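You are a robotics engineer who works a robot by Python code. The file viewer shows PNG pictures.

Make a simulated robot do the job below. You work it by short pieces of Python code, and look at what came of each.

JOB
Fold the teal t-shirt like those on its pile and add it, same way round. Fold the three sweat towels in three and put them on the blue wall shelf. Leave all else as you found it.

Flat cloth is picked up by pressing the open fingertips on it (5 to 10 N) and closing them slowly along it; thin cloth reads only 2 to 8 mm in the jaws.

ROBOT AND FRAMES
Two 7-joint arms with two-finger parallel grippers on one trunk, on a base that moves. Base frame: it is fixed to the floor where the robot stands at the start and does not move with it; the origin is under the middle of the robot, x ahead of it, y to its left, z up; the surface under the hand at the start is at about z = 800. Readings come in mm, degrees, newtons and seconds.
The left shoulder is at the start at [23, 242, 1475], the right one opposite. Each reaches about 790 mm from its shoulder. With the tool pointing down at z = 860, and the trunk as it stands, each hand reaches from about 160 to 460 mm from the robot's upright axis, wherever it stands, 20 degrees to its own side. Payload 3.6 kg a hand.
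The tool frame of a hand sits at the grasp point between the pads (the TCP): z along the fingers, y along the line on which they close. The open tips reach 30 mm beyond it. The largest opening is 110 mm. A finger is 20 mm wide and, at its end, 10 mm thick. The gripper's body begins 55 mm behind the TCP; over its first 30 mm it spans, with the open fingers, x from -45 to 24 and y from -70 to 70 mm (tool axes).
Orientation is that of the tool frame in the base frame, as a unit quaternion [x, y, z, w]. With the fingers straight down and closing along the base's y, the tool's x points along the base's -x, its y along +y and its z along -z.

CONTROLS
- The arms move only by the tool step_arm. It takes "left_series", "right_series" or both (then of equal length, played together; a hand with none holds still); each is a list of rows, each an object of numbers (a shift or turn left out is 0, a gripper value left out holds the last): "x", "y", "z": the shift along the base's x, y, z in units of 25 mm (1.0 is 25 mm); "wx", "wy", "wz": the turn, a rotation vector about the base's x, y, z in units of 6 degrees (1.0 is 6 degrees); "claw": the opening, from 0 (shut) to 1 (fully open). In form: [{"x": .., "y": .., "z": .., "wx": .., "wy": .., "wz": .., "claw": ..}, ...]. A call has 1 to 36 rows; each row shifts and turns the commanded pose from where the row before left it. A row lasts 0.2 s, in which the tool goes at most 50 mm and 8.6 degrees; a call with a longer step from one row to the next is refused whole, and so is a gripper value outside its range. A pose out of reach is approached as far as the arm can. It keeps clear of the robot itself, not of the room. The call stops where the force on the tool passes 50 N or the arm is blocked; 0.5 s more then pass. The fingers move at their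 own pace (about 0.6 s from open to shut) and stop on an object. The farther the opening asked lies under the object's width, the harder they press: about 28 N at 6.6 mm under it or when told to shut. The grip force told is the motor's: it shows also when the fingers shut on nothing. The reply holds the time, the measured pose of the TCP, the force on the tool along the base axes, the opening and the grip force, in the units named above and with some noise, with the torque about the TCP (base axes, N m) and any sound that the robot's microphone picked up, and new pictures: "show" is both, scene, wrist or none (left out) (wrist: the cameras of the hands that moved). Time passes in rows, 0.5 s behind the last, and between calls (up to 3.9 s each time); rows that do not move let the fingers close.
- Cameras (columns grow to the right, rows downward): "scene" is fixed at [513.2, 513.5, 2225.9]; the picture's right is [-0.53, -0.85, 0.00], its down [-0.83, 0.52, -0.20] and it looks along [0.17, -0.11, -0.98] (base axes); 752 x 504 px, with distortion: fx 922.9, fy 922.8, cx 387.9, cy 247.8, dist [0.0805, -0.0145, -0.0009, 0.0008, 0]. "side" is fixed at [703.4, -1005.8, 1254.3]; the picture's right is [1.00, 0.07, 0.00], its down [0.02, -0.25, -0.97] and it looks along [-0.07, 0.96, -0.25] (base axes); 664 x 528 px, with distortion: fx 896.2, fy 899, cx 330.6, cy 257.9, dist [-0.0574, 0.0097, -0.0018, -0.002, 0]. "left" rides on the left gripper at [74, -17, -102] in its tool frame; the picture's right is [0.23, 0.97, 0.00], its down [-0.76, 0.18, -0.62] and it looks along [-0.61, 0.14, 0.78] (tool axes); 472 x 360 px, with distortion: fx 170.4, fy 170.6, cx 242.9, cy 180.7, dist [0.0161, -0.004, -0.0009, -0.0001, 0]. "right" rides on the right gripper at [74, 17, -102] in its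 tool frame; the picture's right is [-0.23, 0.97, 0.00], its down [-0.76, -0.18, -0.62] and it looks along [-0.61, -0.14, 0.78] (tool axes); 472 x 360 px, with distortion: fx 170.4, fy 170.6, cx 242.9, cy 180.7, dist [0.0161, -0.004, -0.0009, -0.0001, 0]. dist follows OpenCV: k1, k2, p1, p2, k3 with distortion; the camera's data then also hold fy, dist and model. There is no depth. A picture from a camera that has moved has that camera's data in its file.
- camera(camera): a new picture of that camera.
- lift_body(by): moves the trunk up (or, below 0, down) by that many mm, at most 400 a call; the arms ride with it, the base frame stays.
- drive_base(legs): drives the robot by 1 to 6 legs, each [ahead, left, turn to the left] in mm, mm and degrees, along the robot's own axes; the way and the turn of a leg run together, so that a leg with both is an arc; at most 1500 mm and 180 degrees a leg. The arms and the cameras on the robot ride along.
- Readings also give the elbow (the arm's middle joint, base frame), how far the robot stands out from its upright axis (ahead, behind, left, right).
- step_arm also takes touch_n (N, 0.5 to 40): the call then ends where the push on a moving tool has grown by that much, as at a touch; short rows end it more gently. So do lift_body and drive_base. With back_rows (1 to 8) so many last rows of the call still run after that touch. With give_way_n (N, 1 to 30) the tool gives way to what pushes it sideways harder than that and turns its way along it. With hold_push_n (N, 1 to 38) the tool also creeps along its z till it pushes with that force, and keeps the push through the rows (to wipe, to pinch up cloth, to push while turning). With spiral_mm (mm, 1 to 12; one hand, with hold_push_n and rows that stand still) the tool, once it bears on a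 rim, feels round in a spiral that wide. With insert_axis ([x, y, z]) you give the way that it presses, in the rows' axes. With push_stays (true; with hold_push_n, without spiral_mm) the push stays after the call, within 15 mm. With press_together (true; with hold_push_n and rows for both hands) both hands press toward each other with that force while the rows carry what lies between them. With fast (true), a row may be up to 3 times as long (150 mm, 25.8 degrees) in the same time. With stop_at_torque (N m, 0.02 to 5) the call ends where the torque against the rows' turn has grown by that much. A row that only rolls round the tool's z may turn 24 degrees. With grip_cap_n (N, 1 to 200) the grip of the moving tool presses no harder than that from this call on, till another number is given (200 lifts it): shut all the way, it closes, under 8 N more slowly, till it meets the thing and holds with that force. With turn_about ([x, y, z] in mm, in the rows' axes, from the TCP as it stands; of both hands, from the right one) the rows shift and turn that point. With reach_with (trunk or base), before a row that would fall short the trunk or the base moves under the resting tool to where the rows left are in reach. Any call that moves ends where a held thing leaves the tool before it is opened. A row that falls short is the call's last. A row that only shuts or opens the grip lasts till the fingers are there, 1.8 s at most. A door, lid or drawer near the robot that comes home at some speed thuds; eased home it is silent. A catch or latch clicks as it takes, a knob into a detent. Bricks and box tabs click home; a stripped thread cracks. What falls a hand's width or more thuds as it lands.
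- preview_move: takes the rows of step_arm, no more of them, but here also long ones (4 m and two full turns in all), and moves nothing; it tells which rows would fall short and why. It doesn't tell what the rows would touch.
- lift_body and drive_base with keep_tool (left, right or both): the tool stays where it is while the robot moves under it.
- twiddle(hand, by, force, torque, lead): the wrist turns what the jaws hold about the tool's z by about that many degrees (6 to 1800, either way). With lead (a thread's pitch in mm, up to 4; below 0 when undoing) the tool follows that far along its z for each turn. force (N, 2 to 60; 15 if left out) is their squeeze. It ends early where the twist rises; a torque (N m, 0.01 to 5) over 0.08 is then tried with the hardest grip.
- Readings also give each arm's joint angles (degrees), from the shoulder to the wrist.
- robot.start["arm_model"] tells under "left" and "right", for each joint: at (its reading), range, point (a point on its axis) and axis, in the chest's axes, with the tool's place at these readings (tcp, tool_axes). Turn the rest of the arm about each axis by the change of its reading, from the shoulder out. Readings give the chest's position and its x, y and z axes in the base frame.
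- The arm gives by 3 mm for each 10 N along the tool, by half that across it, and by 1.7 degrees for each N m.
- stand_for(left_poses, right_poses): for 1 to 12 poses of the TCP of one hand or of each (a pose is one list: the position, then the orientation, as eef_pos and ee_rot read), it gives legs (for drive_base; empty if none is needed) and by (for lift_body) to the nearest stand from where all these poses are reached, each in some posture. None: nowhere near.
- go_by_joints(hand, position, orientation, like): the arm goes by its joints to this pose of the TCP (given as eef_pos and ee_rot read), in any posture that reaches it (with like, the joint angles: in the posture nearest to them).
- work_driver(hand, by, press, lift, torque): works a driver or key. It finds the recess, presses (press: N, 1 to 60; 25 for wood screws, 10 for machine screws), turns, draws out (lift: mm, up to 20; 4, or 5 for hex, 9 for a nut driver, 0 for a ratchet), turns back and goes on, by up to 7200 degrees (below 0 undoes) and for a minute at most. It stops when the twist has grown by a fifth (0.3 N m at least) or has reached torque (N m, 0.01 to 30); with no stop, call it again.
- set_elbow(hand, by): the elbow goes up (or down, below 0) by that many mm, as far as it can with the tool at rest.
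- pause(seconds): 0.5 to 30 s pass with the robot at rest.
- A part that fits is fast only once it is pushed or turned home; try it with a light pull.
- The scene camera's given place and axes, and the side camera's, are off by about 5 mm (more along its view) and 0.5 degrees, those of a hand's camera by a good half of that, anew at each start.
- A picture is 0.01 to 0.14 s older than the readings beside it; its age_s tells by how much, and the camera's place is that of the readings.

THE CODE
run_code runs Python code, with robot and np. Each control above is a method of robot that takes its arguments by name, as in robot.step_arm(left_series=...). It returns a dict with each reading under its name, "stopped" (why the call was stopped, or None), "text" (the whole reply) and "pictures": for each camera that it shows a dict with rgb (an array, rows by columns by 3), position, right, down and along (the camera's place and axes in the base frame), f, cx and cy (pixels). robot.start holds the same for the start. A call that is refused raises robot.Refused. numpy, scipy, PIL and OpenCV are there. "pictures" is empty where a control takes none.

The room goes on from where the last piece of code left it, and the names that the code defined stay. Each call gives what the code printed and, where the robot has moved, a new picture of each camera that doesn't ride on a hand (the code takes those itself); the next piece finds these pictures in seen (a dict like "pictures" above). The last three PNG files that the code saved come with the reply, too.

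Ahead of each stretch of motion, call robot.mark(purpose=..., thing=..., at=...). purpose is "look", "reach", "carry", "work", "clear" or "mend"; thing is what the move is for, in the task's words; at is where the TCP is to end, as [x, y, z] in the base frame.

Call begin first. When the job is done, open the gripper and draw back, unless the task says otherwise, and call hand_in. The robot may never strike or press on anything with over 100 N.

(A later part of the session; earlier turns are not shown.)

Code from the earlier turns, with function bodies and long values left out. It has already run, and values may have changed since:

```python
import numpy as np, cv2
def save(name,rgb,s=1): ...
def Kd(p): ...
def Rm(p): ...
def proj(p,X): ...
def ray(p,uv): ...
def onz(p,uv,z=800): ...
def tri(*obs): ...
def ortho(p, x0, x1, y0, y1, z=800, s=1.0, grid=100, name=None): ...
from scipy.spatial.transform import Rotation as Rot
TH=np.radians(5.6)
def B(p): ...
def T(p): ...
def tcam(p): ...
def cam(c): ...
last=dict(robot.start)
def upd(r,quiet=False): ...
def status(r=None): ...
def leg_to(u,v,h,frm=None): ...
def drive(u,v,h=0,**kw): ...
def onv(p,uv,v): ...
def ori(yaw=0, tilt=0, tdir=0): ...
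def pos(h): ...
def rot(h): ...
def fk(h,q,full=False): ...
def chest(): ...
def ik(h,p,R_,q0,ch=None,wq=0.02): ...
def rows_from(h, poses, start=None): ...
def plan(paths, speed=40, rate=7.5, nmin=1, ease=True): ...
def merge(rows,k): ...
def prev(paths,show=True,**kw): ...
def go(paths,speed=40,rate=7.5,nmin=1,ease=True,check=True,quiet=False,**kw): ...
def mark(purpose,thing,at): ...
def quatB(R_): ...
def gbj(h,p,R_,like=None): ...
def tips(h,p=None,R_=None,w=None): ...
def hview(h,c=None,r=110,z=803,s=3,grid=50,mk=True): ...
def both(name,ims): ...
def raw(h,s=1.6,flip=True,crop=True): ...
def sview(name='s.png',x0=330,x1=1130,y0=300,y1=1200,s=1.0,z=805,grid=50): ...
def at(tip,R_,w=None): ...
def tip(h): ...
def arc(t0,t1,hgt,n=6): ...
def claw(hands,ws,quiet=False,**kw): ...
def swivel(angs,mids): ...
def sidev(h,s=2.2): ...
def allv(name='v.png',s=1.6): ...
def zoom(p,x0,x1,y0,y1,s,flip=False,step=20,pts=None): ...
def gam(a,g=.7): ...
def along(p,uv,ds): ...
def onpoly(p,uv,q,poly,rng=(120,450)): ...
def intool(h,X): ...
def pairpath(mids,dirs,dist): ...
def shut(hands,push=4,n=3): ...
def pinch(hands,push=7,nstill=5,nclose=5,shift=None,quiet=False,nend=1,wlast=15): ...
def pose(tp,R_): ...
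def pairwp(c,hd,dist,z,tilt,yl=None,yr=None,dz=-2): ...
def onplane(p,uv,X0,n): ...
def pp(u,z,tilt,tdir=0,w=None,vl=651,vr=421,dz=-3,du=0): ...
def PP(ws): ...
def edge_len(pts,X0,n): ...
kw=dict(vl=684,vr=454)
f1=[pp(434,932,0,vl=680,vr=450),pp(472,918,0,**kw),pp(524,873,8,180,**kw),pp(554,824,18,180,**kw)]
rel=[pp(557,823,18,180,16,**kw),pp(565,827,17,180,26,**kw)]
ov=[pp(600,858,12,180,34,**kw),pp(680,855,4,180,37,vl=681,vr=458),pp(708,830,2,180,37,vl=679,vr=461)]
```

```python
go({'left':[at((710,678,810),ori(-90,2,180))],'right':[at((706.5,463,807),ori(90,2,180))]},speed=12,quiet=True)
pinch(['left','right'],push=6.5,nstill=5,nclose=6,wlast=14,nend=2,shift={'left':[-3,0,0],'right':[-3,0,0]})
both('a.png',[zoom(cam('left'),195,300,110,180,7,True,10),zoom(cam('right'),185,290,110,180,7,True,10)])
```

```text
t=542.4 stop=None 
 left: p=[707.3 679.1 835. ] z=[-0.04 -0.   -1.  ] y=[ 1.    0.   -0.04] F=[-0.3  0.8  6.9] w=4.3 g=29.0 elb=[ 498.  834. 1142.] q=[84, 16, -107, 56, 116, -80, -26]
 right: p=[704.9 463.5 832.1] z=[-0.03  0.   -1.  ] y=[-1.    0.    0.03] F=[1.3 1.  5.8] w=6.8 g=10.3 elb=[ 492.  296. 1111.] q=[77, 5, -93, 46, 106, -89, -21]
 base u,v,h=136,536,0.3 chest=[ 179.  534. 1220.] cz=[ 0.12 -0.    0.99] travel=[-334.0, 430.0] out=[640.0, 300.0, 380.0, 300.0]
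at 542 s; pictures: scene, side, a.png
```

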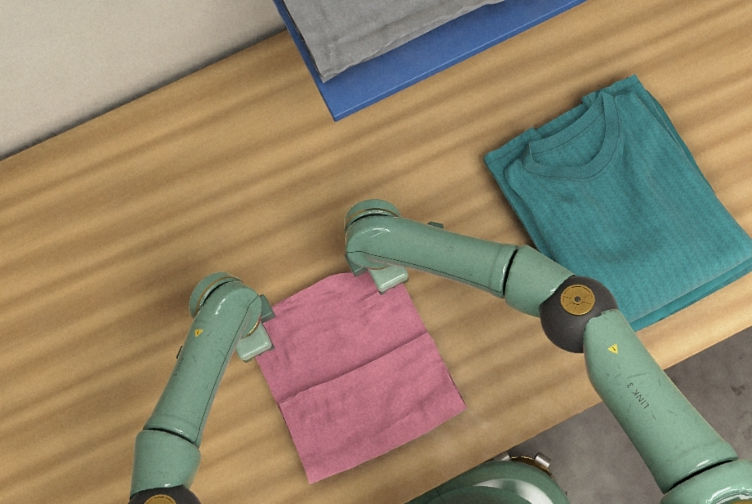

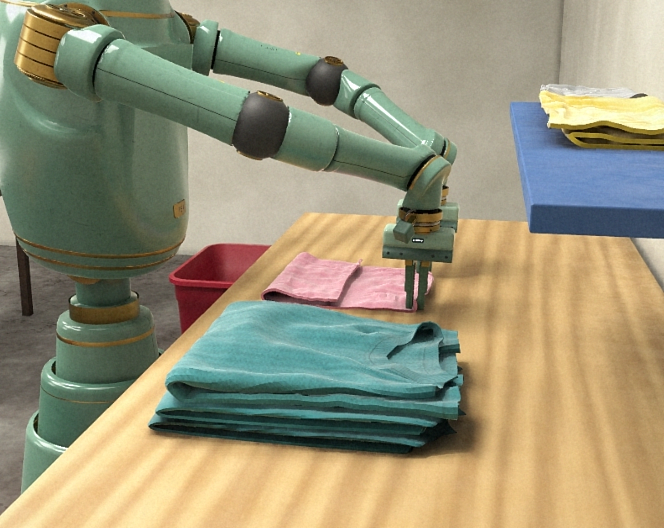

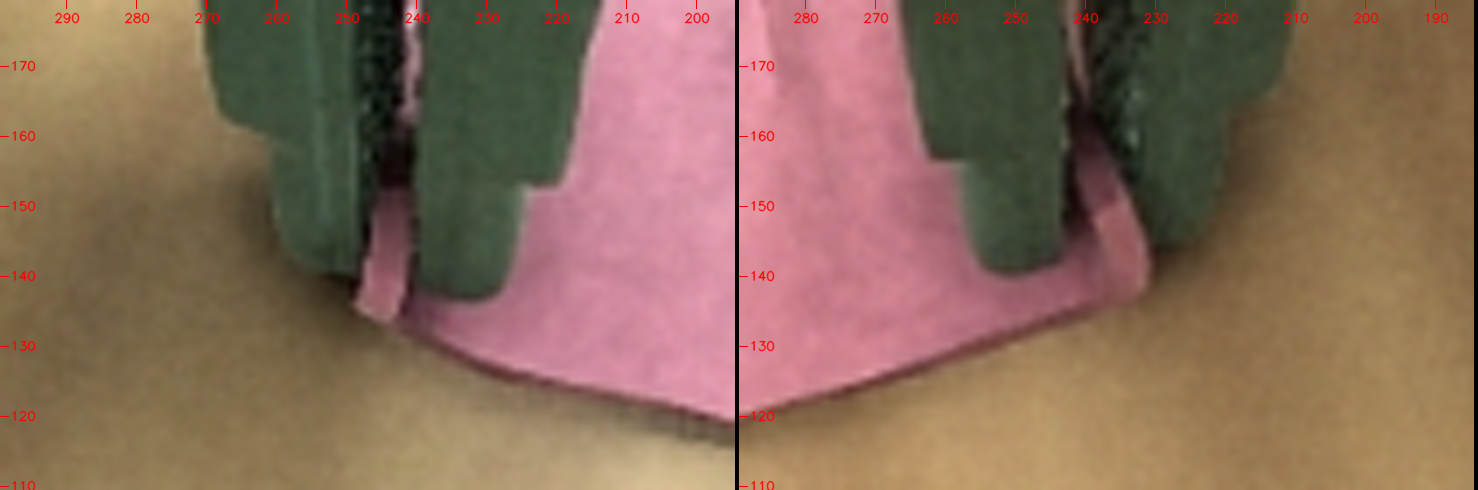

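```python
sview('s.png',380,780,380,750,s=2.2,z=815)
save('z.png',zoom(cam('side'),235,465,215,325,6,False,10))
```

```text
at 542 s; pictures: s.png, z.png
```

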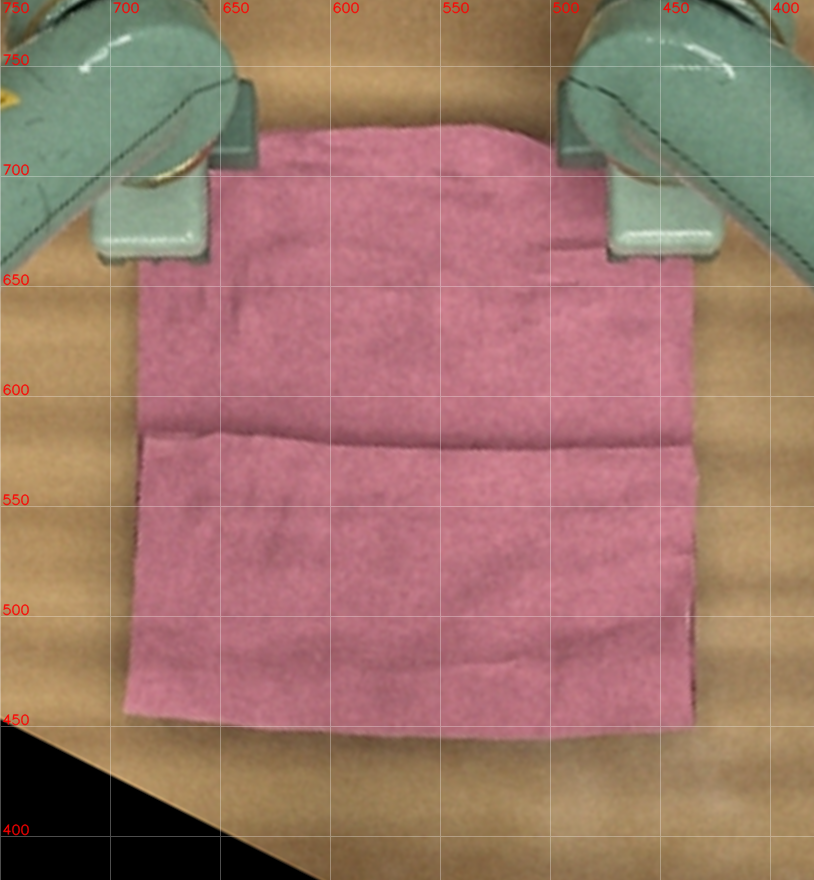

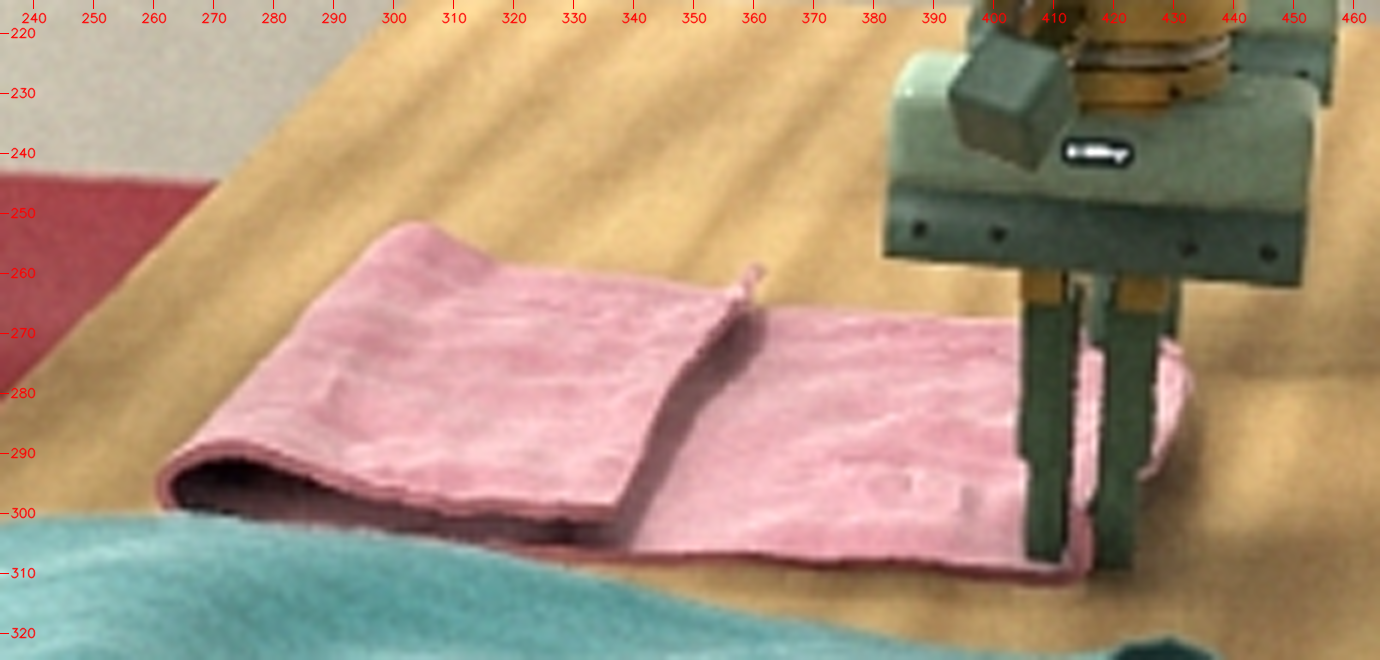

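```python
k2=dict(vl=681,vr=459)
f2=[pp(703,832,0,vl=680,vr=462),pp(668,878,3,**k2),pp(598,906,7,**k2),pp(530,888,11,**k2),pp(481,833,13,du=-3,**k2)]
mark('work','pink towel',(473,570,862))
go(PP(f2),speed=22)
sview('s.png',380,780,380,750,s=2.0,z=815)
both('a.png',[sidev('left',1.7),sidev('right',1.7)])
save('z.png',zoom(cam('side'),235,465,215,325,6,False,10))
```

```text
t=546.1 stop=None 
 left: p=[473.4 680.5 859.4] z=[ 0.23  0.   -0.97] y=[0.97 0.   0.23] F=[ 0.  -0.1  1. ] w=4.1 g=28.2 elb=[ 464.  938. 1171.] q=[90, 36, -123, 131, 70, -84, 42]
 right: p=[470.5 458.4 856.4] z=[ 0.22 -0.   -0.97] y=[-0.97 -0.   -0.22] F=[ 0.2  0.2 -0.3] w=4.3 g=3.6 elb=[ 476.  183. 1120.] q=[79, 25, -110, 124, 77, -97, 47]
 base u,v,h=136,536,0.3 chest=[ 180.  534. 1221.] cz=[ 0.12 -0.    0.99] travel=[-334.0, 430.0] out=[410.0, 300.0, 480.0, 420.0]
at 546 s; pictures: scene, side, s.png, a.png, z.png
```

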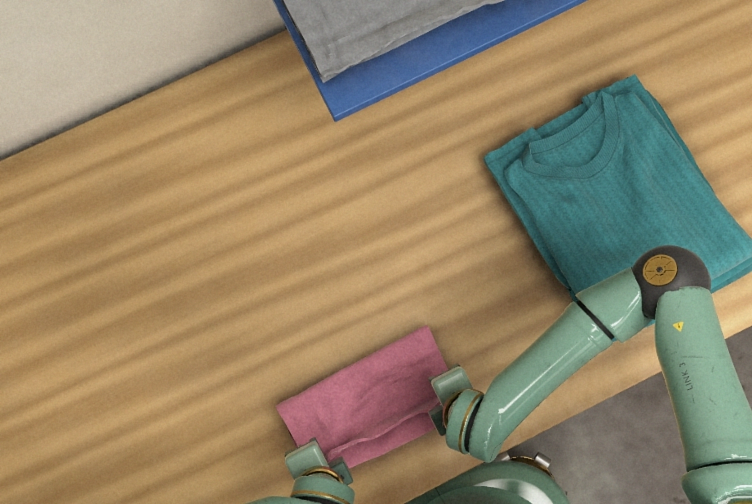

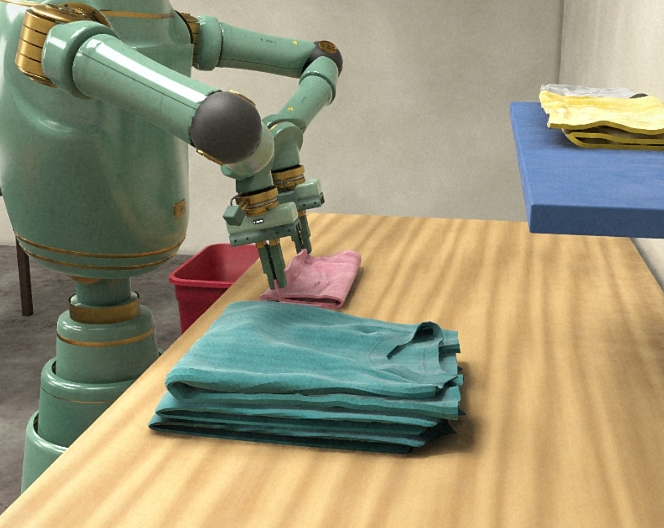

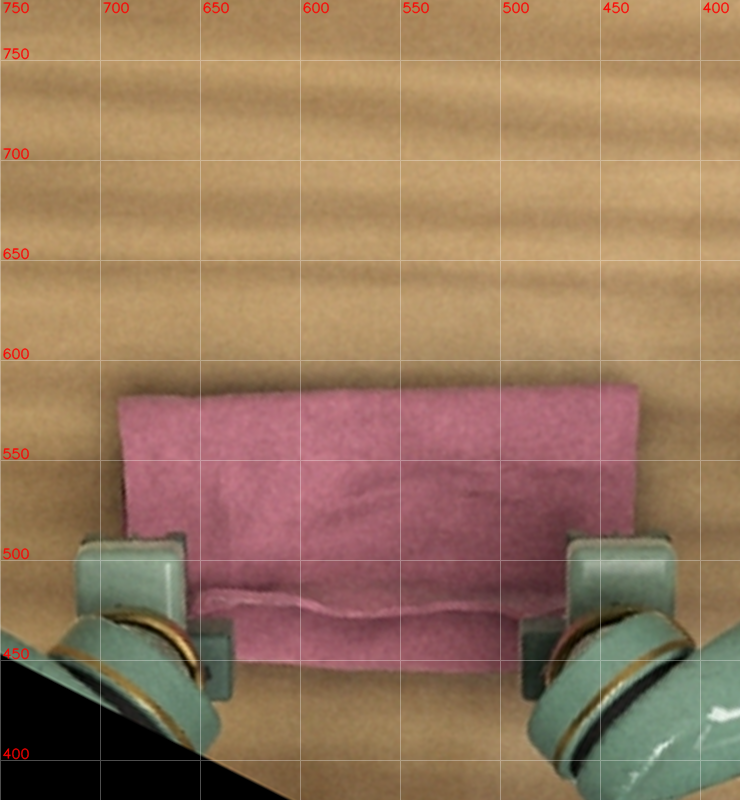

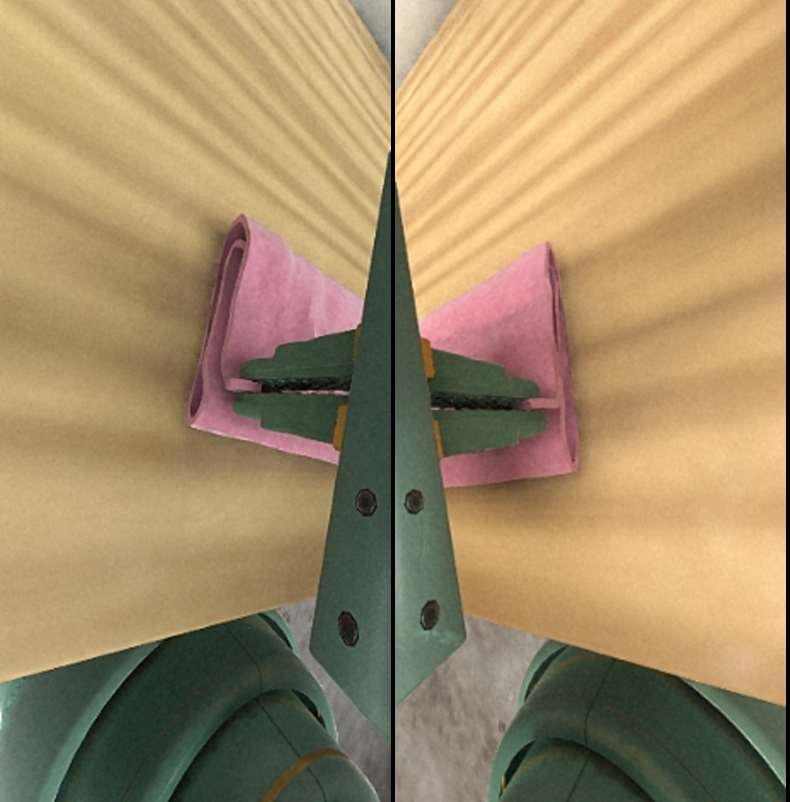

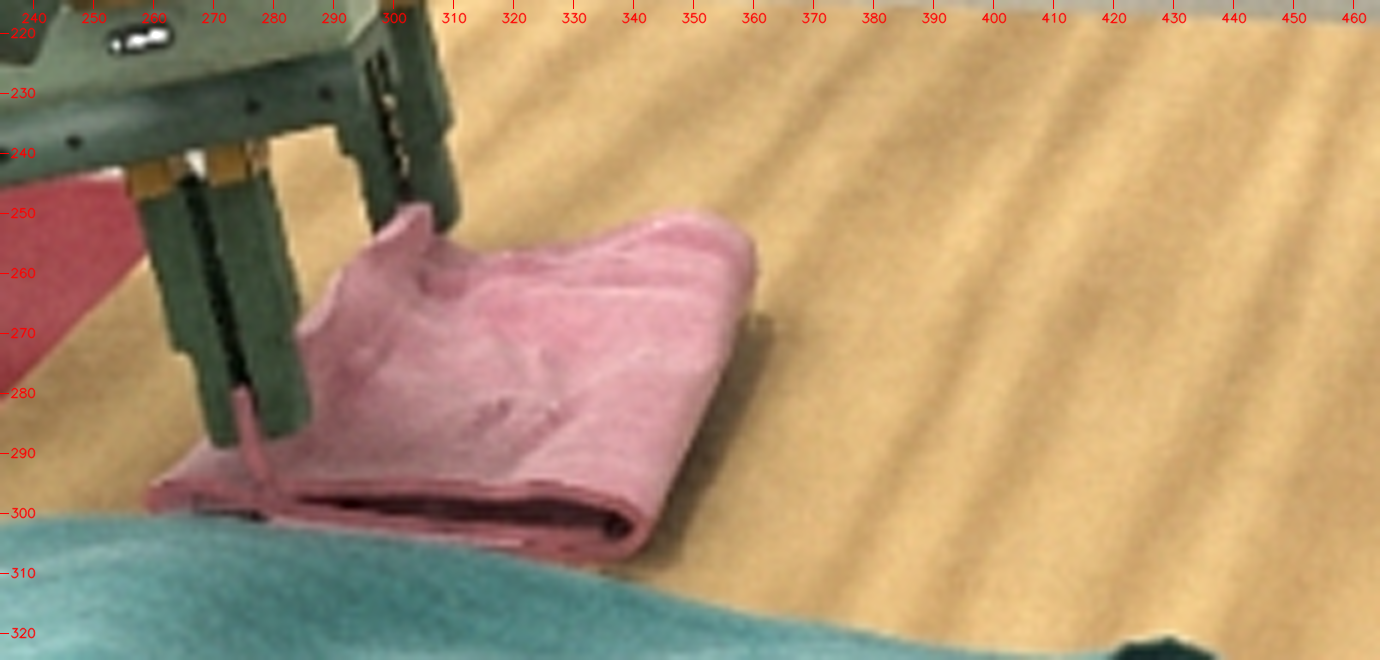

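```python
k3=dict(vl=679,vr=461)
mark('reach','folded pink towel',(461,570,860))
go(PP([pp(474,833,13,0,10,du=-3,**k2),pp(465,832,11,0,18,du=-3,**k2),pp(465,831,7,0,45,du=-3,**k3)]),speed=5,rate=3,nmin=5,ease=False)
sview('s.png',380,780,380,750,s=2.0,z=815)
both('a.png',[hview('left',c=(470,675),r=70,z=815,s=4),hview('right',c=(470,465),r=70,z=815,s=4)])
save('z.png',zoom(cam('side'),235,465,215,325,6,False,10))
```

```text
t=547.4 stop=None 
 left: p=[461.9 678.8 860.5] z=[ 0.12  0.   -0.99] y=[ 0.99 -0.01  0.12] F=[0.4 0.4 0.7] w=45.4 g=0.0 elb=[ 465.  937. 1176.] q=[91, 36, -122, 130, 77, -81, 37]
 right: p=[458.7 461.1 857.5] z=[ 0.12  0.   -0.99] y=[-0.99  0.   -0.12] F=[ 0.1 -0.1  0. ] w=45.1 g=0.0 elb=[ 475.  183. 1122.] q=[79, 25, -109, 123, 83, -95, 44]
 base u,v,h=136,536,0.3 chest=[ 180.  534. 1221.] cz=[ 0.12 -0.    0.99] travel=[-334.0, 430.0] out=[410.0, 300.0, 480.0, 410.0]
at 547 s; pictures: scene, side, s.png, a.png, z.png
```

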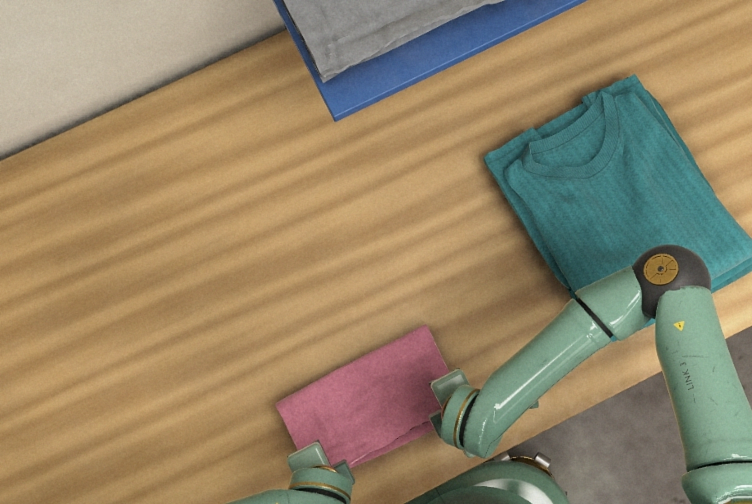

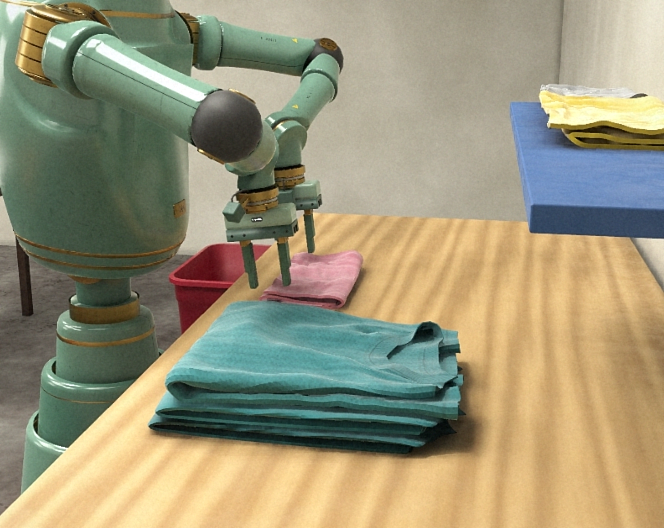

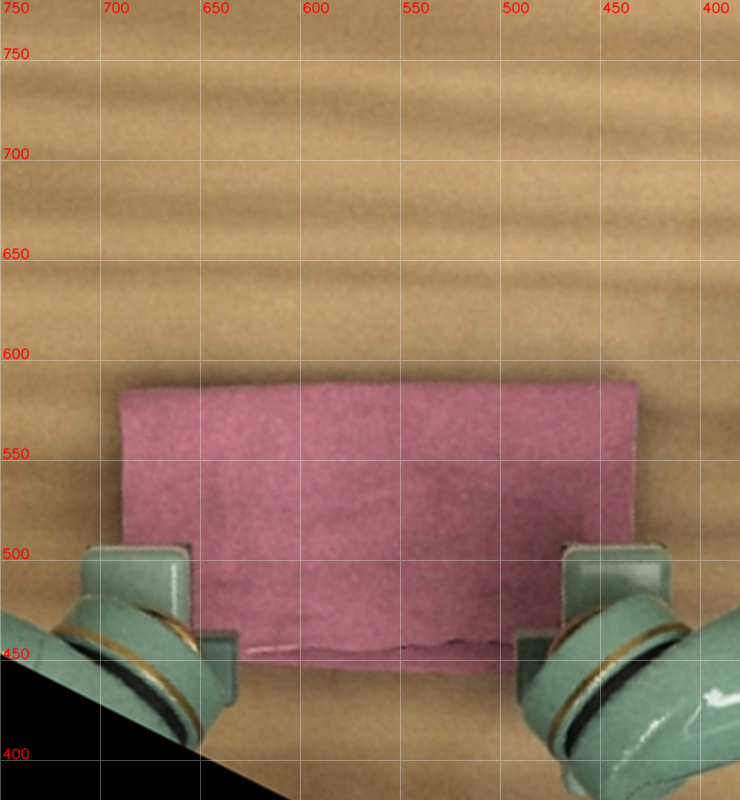

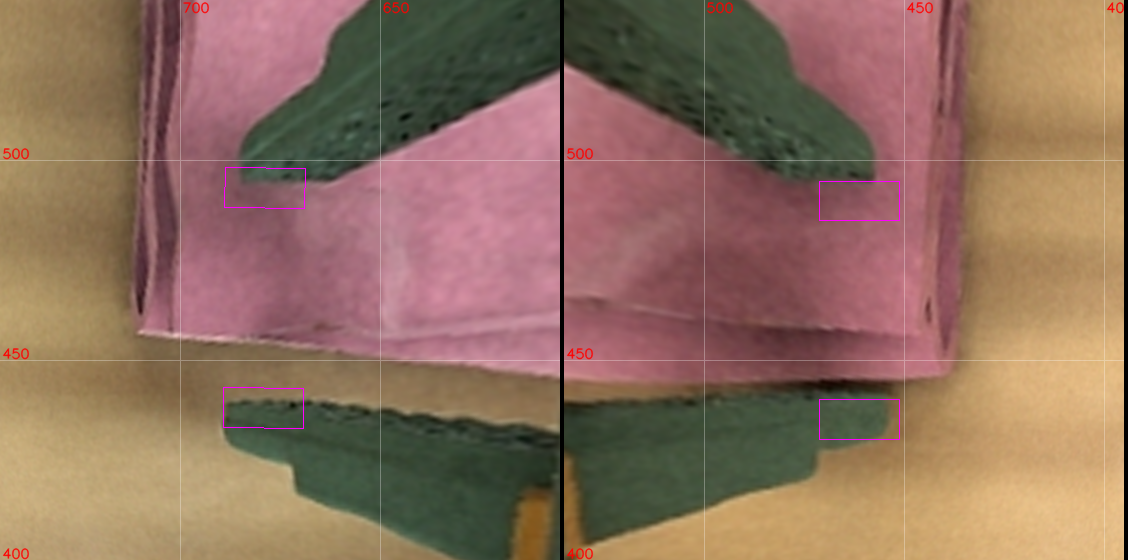

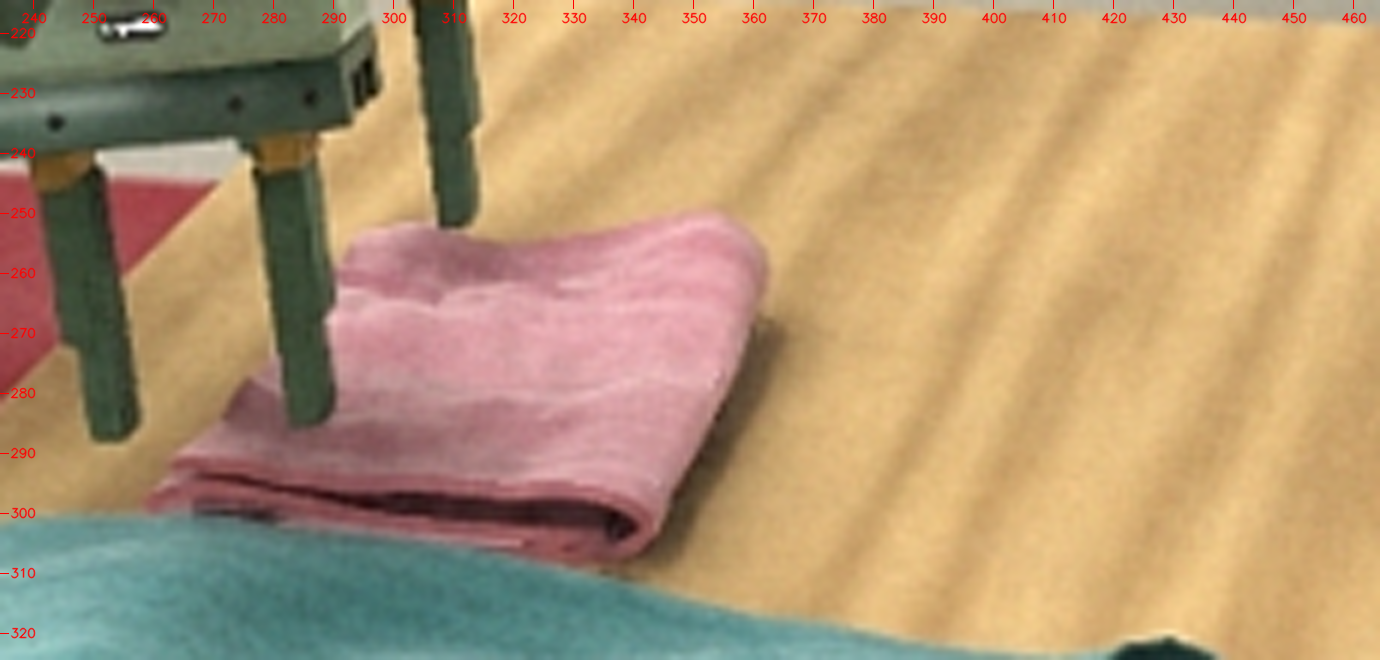

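```python
go({'left':[at((468,680,815),ori(-90,5,0))],'right':[at((462,462,812),ori(90,5,0))]},speed=12,quiet=True)
pinch(['left','right'],push=5.5,nstill=5,nclose=5,nend=2)
both('a.png',[zoom(cam('left'),185,300,100,180,6,True,10),zoom(cam('right'),185,300,100,180,6,True,10)])
save('z.png',zoom(cam('side'),235,465,215,325,6,False,10))
```

```text
t=558.4 stop=None 
 left: p=[465.2 679.7 839. ] z=[ 0.09 -0.   -1.  ] y=[1.   0.   0.09] F=[-0.3  0.2  5.5] w=7.8 g=13.6 elb=[ 463.  937. 1163.] q=[88, 36, -122, 126, 77, -78, 33]
 right: p=[460.3 462.4 837.8] z=[ 0.09  0.   -1.  ] y=[-1.   -0.   -0.09] F=[0.8 1.5 5.9] w=8.1 g=10.8 elb=[ 472.  187. 1110.] q=[77, 25, -109, 119, 82, -92, 40]
 base u,v,h=136,536,0.3 chest=[ 179.  534. 1221.] cz=[ 0.12 -0.    0.99] travel=[-334.0, 430.0] out=[410.0, 300.0, 480.0, 410.0]
at 558 s; pictures: scene, side, a.png, z.png
```

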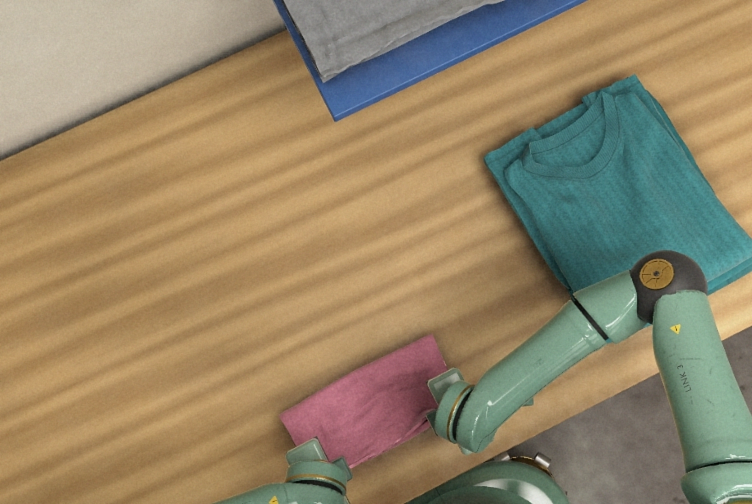

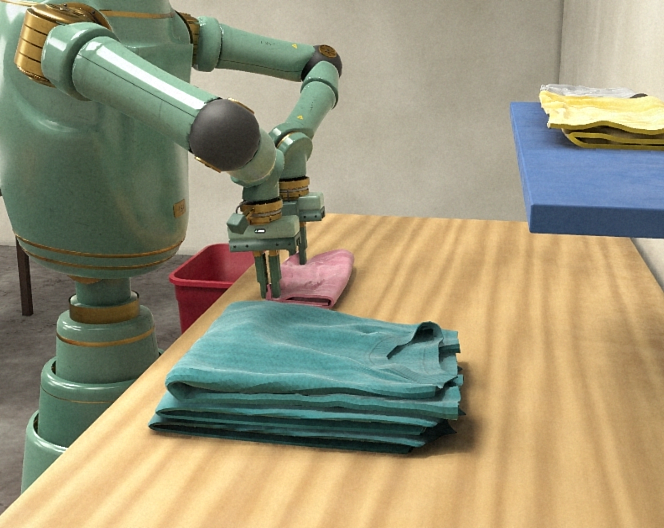

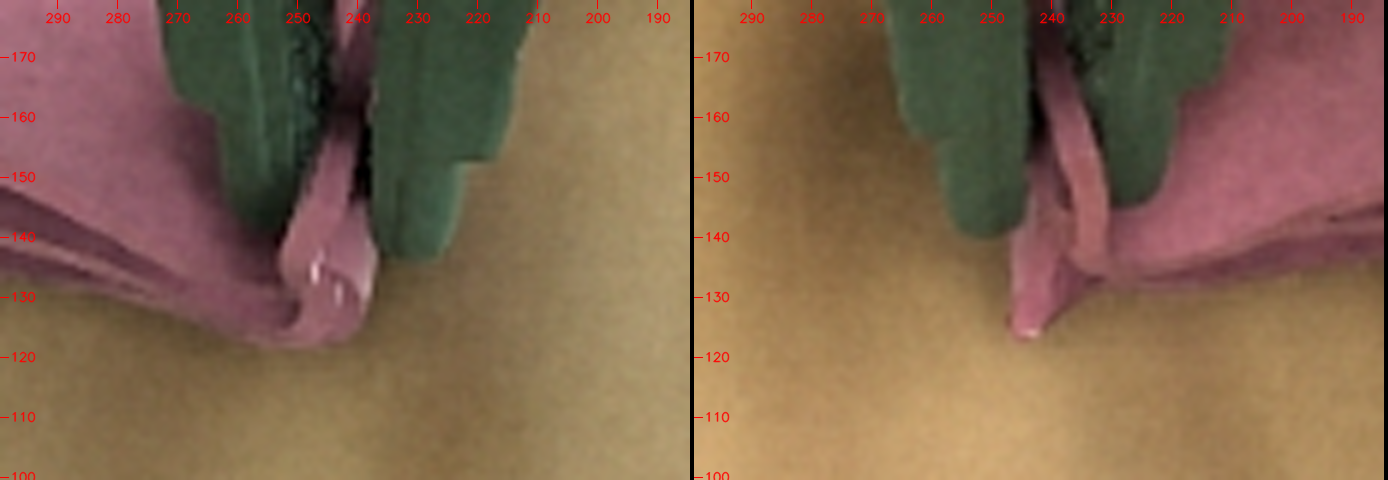

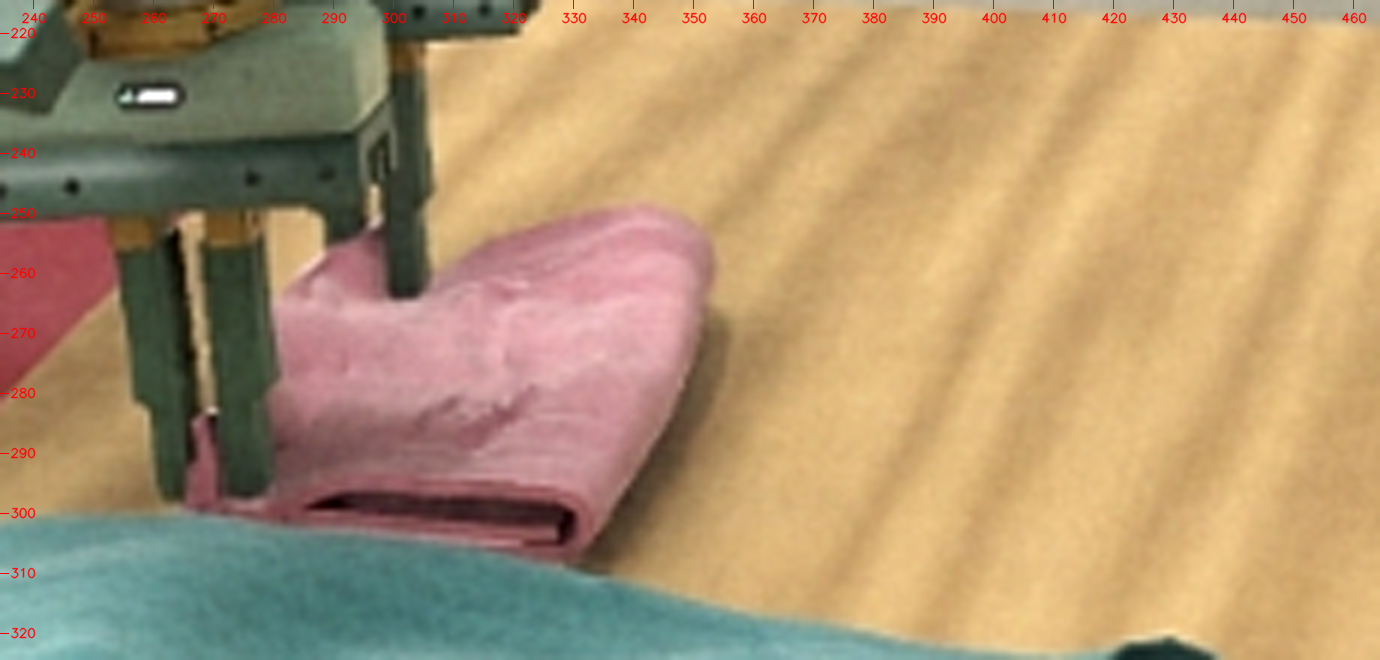

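```python
k4=dict(vl=680,vr=462)
mark('carry','folded pink towel',(530,571,1003))
go(PP([pp(467,835,5,du=-5,dz=-1,**k4),pp(490,900,10,du=-2,dz=-2,**k4),pp(540,975,20,**k4)]),speed=22)
both('a.png',[sidev('left',1.7),sidev('right',1.7)])
save('z.png',zoom(cam('side'),235,465,150,325,5,False,10))
```

```text
t=560.8 stop=None 
 left: p=[ 530.4  680.5 1001.4] z=[ 0.34  0.   -0.94] y=[ 0.94 -0.    0.34] F=[ 0.1 -0.2  0.4] w=7.0 g=11.4 elb=[ 452.  955. 1273.] q=[112, 40, -114, 135, 93, -88, 35]
 right: p=[529.2 461.8 999.2] z=[ 0.34 -0.   -0.94] y=[-0.94 -0.   -0.34] F=[-0.   0.1 -0.7] w=7.8 g=10.5 elb=[ 490.  179. 1230.] q=[100, 26, -102, 128, 98, -102, 45]
 base u,v,h=136,536,0.3 chest=[ 180.  534. 1221.] cz=[ 0.12 -0.    0.99] travel=[-334.0, 430.0] out=[430.0, 300.0, 490.0, 420.0]
at 561 s; pictures: scene, side, a.png, z.png
```

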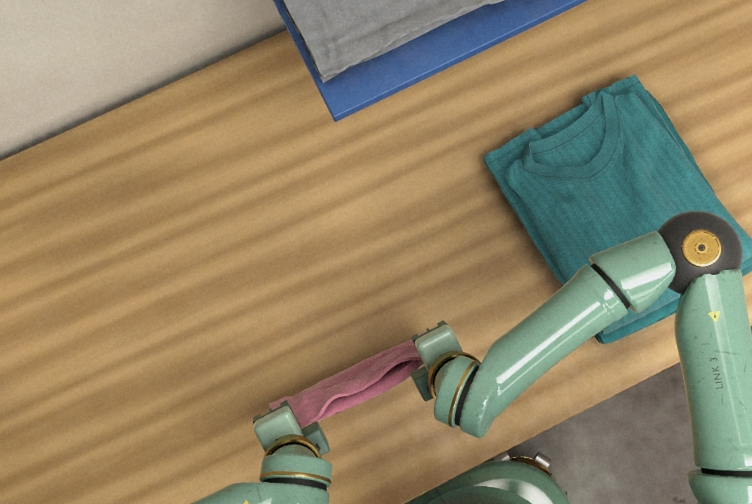

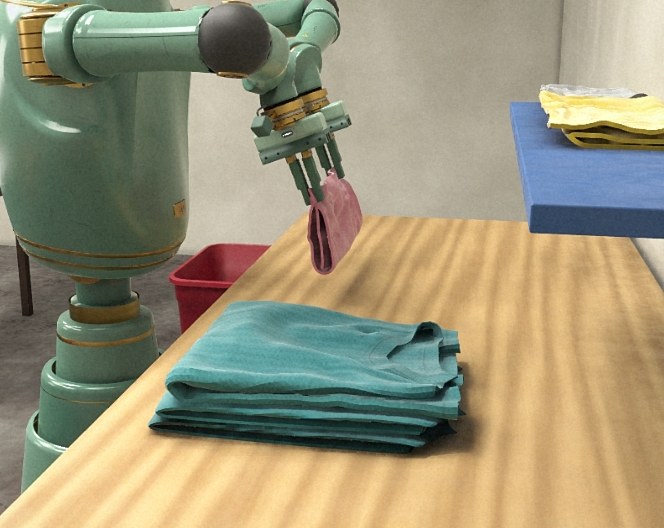

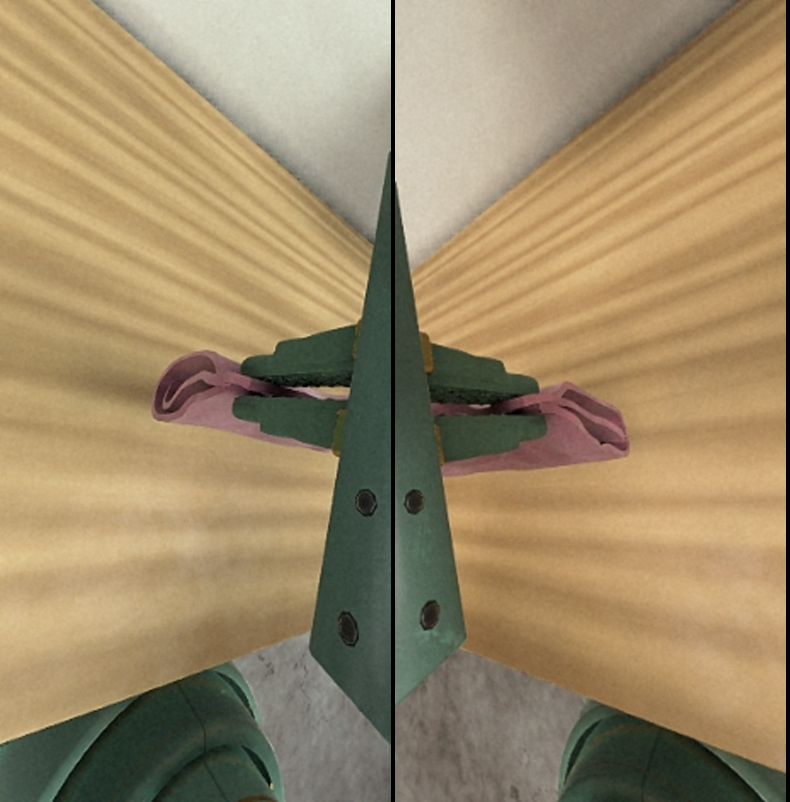

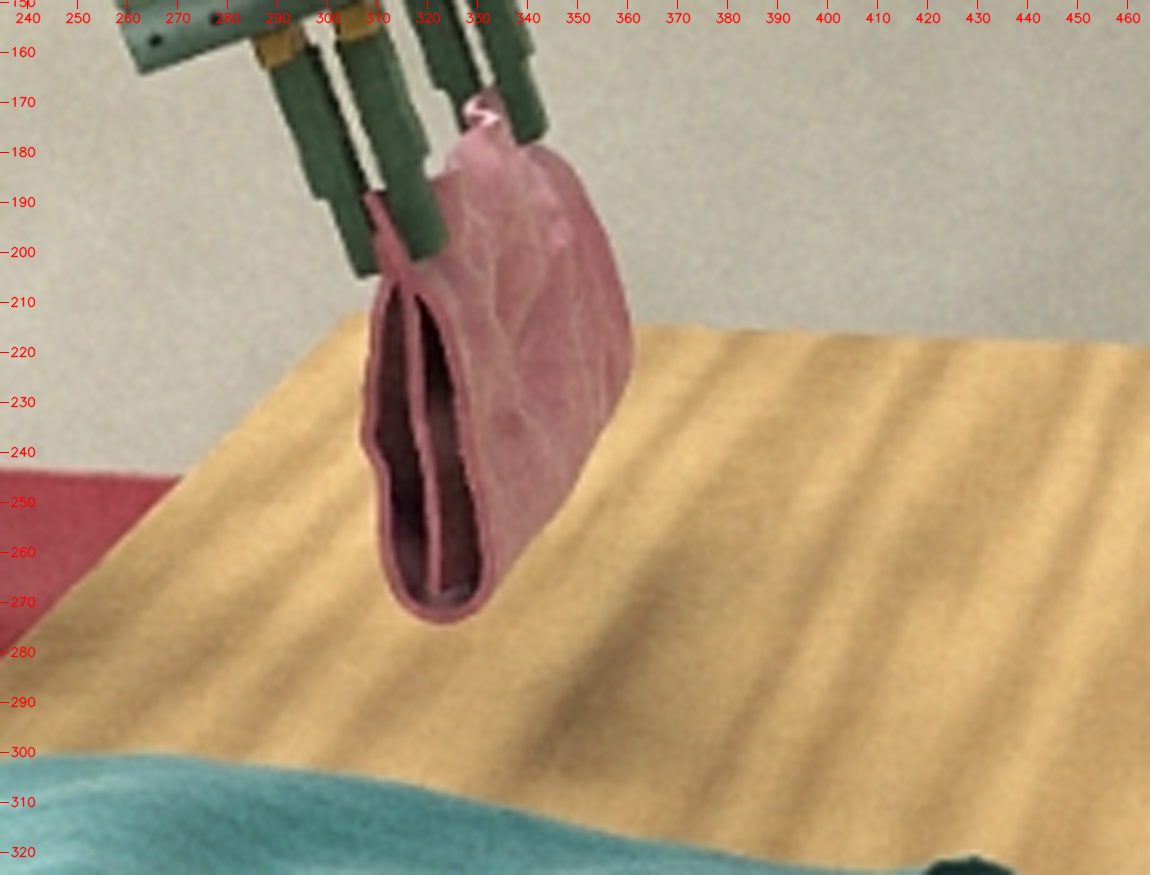

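```python
mark('carry','folded pink towel',(900,-203,1316))
upd(robot.lift_body(by=110))
def curbase():
    b=last['robot x, y, heading']; bt=T([b[0],b[1],0]); return np.array([bt[0],bt[1],b[2]+np.degrees(TH)])
def emu(w,b1):
    b0=curbase(); Rz=Rot.from_euler('z',b0[2]-b1[2],degrees=True)
    p=Rz.apply(np.array(w[0])-[b1[0],b1[1],0])+[b0[0],b0[1],0]
    return (p,Rz*w[1],w[2])
def shelfpath(vc=-203,uf=1020):
    k=dict(vl=vc+109,vr=vc-109)
    return [pp(700,1308,60,**k),pp(900,1303,62,**k),pp(uf,1285,65,**k),pp(uf-2,1258,64,**k),pp(uf-35,1243,60,**k),pp(uf-80,1210,55,**k),pp(uf-123,1163,50,**k),pp(uf-150,1165,50,**k),pp(uf-200,1195,50,**k)]
for h in (-10,-15,-20,-25):
    b1=(203,8,h)
    W=[pp(600,1200,40,**k4)]+[(emu(a,b1),emu(b,b1)) for a,b in shelfpath()]
    print(h,end=' '); prev(PP(W))
```

```text
t=563.3 stop=None 
 left: p=[ 530.8  680.8 1110.5] z=[ 0.34 -0.   -0.94] y=[0.94 0.   0.34] F=[0.4 0.1 0.5] w=7.0 g=11.5 elb=[ 428.  956. 1373.] q=[105, 40, -112, 130, 93, -88, 30]
 right: p=[ 529.5  461.3 1108.1] z=[ 0.34 -0.   -0.94] y=[-0.94 -0.   -0.34] F=[ 0.   0.  -0.6] w=7.8 g=10.2 elb=[ 465.  186. 1377.] q=[104, 25, -110, 123, 96, -89, 38]
 base u,v,h=136,536,0.3 chest=[ 156.  534. 1331.] cz=[ 0.05 -0.    1.  ] travel=[-444.0, 320.0] out=[430.0, 300.0, 490.0, 410.0]
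-10 preview N=26 k=1: left hand would fall short: row 17, 18 (row 17: the arm is stretched; short by 10.0 mm and 0.0 degrees; another posture of the arm reaches the last pose; with reach_with the robot looks for a place from which the rows are in reach)
right hand would fall short: row 18 (row 18: the arm is stretched; short by 29.0 mm and 1.0 degrees; another posture of the arm reaches the last pose; with reach_with the robot looks for a place from which the rows are in reach)
-15 preview N=25 k=1: left hand would fall short: row 17 (row 17: the arm is stretched; short by 8.0 mm and 0.0 degrees; another posture of the arm reaches the last pose; with reach_with the robot looks for a place from which the rows are in reach)
right hand would fall short: row 16, 17 (row 16: the arm is stretched; short by 19.0 mm and 0.0 degrees; another posture of the arm reaches the last pose; with reach_with the robot looks for a place from which the rows are in reach)
-20 preview N=24 k=1: right hand would fall short: row 15, 16, 17 (row 15: the arm is stretched; short by 34.0 mm and 1.0 degrees; another posture of the arm reaches the last pose; with reach_with the robot looks for a place from which the rows are in reach)
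-25 preview N=24 k=1: right hand would fall short: row 15, 16, 17 (row 15: the arm is stretched; short by 50.0 mm and 1.0 degrees; another posture of the arm reaches the last pose; with reach_with the robot looks for a place from which the rows are in reach)
at 564 s; pictures: scene, side
```

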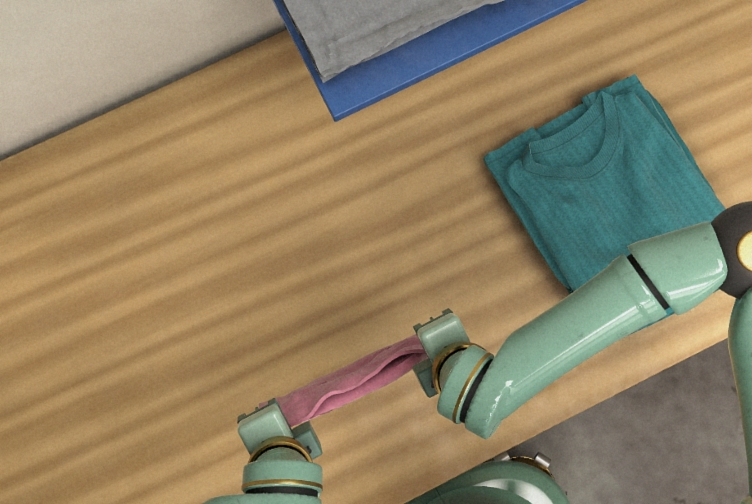

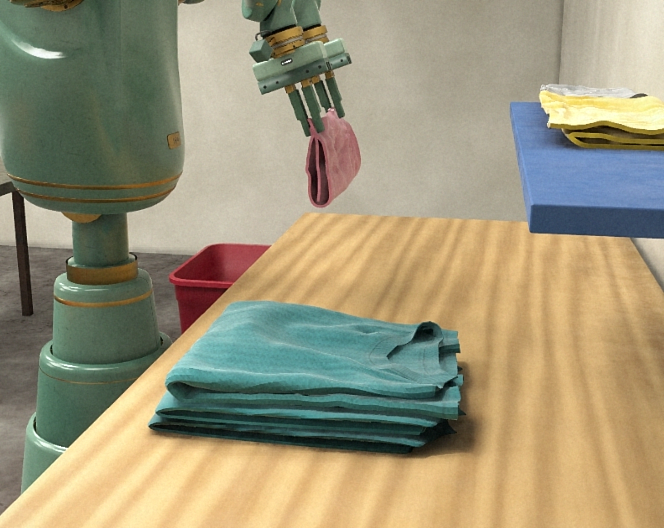

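```python
am=robot.start['arm_model']
for h in ('left','right'):
    J=am[h]
    print(h, {k:(v if k!='joints' else None) for k,v in J.items()} if isinstance(J,dict) else J)
    if isinstance(J,dict) and 'joints' in J:
        for j in J['joints']: print('  ',j)
    break
```

```text
left {'at': [13.91, -5.63, 6.4, 93.56, 42.85, -134.36, 42.76], 'range': [[-66.0, 170.0], [-23.0, 147.0], [-147.0, 147.0], [2.0, 144.0], [-164.0, 164.0], [-164.0, 164.0], [-172.0, 172.0]], 'point': [[19.5, 173.7, 0.3], [19.5, 241.7, 0.2], [41.9, 232.6, -90.2], [122.4, 214.3, -294.4], [218.7, 222.4, -295.6], [404.9, 245.3, -239.1], [405.7, 245.2, -294.1]], 'axis': [[0.0, -1.0, 0.0], [0.9706, 0.0, 0.2408], [-0.2397, 0.0982, 0.9659], [0.0847, -0.989, 0.1216], [-0.9504, -0.1168, -0.2882], [-0.5978, -0.6326, 0.4924], [-0.015, 0.0018, 0.9999]], 'slides': [False, False, False, False, False, False, False], 'tcp': [407.7, 245.0, -429.1], 'tool_axes': [[-0.9999, 0.0039, -0.015], [0.0039, 1.0, -0.0018], [0.015, -0.0018, -0.9999]]}
at 564 s; pictures: none, as the robot has not moved
```

```python
def sh(hand,b,cz):
    ah=np.interp(cz,[1150,1221,1250,1331],[64,44,36,20]); t=np.interp(cz,[1150,1221,1250,1331],[.18,.12,.095,.05])
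    loc=np.array([ah+19.5*np.cos(t),241.7*(1 if hand=='left' else -1),cz-19.5*np.sin(t)])
    return Rot.from_euler('z',b[2],degrees=True).apply(loc)+[b[0],b[1],0]
def dist(hand,b,cz,tipp,R_):
    wr=np.array(tipp)-220*R_.as_matrix()[:,2]; return np.linalg.norm(wr-sh(hand,b,cz))
for cz in (1331,1280,1250):
  for tilt in (65,75):
    s=f'cz {cz} tilt {tilt}: '
    for h in (0,-4,-8,-12,-16):
        b=(203,8,h)
        s+=f"h{h}: {dist('left',b,cz,(1020,-94,1280),ori(-90,tilt,0)):.0f}/{dist('right',b,cz,(1020,-312,1280),ori(90,tilt,0)):.0f}  "
    print(s)
for tilt in (65,75):
  for td in (-10,-20):
    print(tilt,td,[f"{dist('left',(203,8,h),1331,(1020,-94,1280),ori(-90,tilt,td)):.0f}/{dist('right',(203,8,h),1331,(1020,-312,1280),ori(90,tilt,td)):.0f}" for h in (0,-4,-8,-12)])
```

```text
cz 1331 tilt 65: h0: 674/585  h-4: 658/601  h-8: 642/618  h-12: 625/635  h-16: 608/652  
cz 1331 tilt 75: h0: 661/570  h-4: 645/587  h-8: 629/604  h-12: 612/621  h-16: 595/638  
cz 1280 tilt 65: h0: 671/581  h-4: 654/597  h-8: 638/614  h-12: 621/631  h-16: 604/648  
cz 1280 tilt 75: h0: 655/564  h-4: 639/580  h-8: 623/597  h-12: 606/614  h-16: 589/631  
cz 1250 tilt 65: h0: 671/581  h-4: 654/597  h-8: 638/614  h-12: 621/630  h-16: 604/647  
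cz 1250 tilt 75: h0: 654/562  h-4: 637/578  h-8: 621/594  h-12: 604/611  h-16: 587/628  
65 -10 ['660/584', '643/601', '627/618', '610/635']
65 -20 ['653/592', '636/609', '619/626', '602/643']
75 -10 ['646/570', '629/587', '613/604', '596/621']
75 -20 ['638/578', '622/595', '605/612', '588/629']
at 564 s; pictures: none, as the robot has not moved
```

```python
b1=(201,8,-11)
def shelfpath(vc=-203,uf=1008):
    k=dict(vl=vc+109,vr=vc-109)
    return [pp(760,1308,62,**k),pp(900,1303,68,**k),pp(uf,1283,74,**k),pp(uf-2,1253,73,**k),pp(uf-32,1238,66,**k),pp(uf-75,1207,57,**k),pp(uf-114,1163,50,**k),pp(uf-140,1165,50,**k),pp(uf-195,1195,50,**k)]
SP=[(emu(a,b1),emu(b,b1)) for a,b in shelfpath()]
mid=pairwp((615,520),95,218,1205,40,yl=-85,yr=95,dz=-3)
t=prev(PP([mid]+SP))
if 'fall short' not in t:
    go(PP([mid,SP[0]]),speed=34,quiet=True)
    drive(*b1)
    both('a.png',[sidev('left',1.7),sidev('right',1.7)])
```

```text
preview N=22 k=1: left hand would fall short: row 15 (row 15: the arm is stretched; short by 6.0 mm and 0.0 degrees; another posture of the arm reaches the last pose; with reach_with the robot looks for a place from which the rows are in reach)
right hand would fall short: row 15 (row 15: the arm is stretched; short by 10.0 mm and 1.0 degrees; another posture of the arm reaches the last pose; with reach_with the robot looks for a place from which the rows are in reach)
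at 564 s; pictures: scene, side
```

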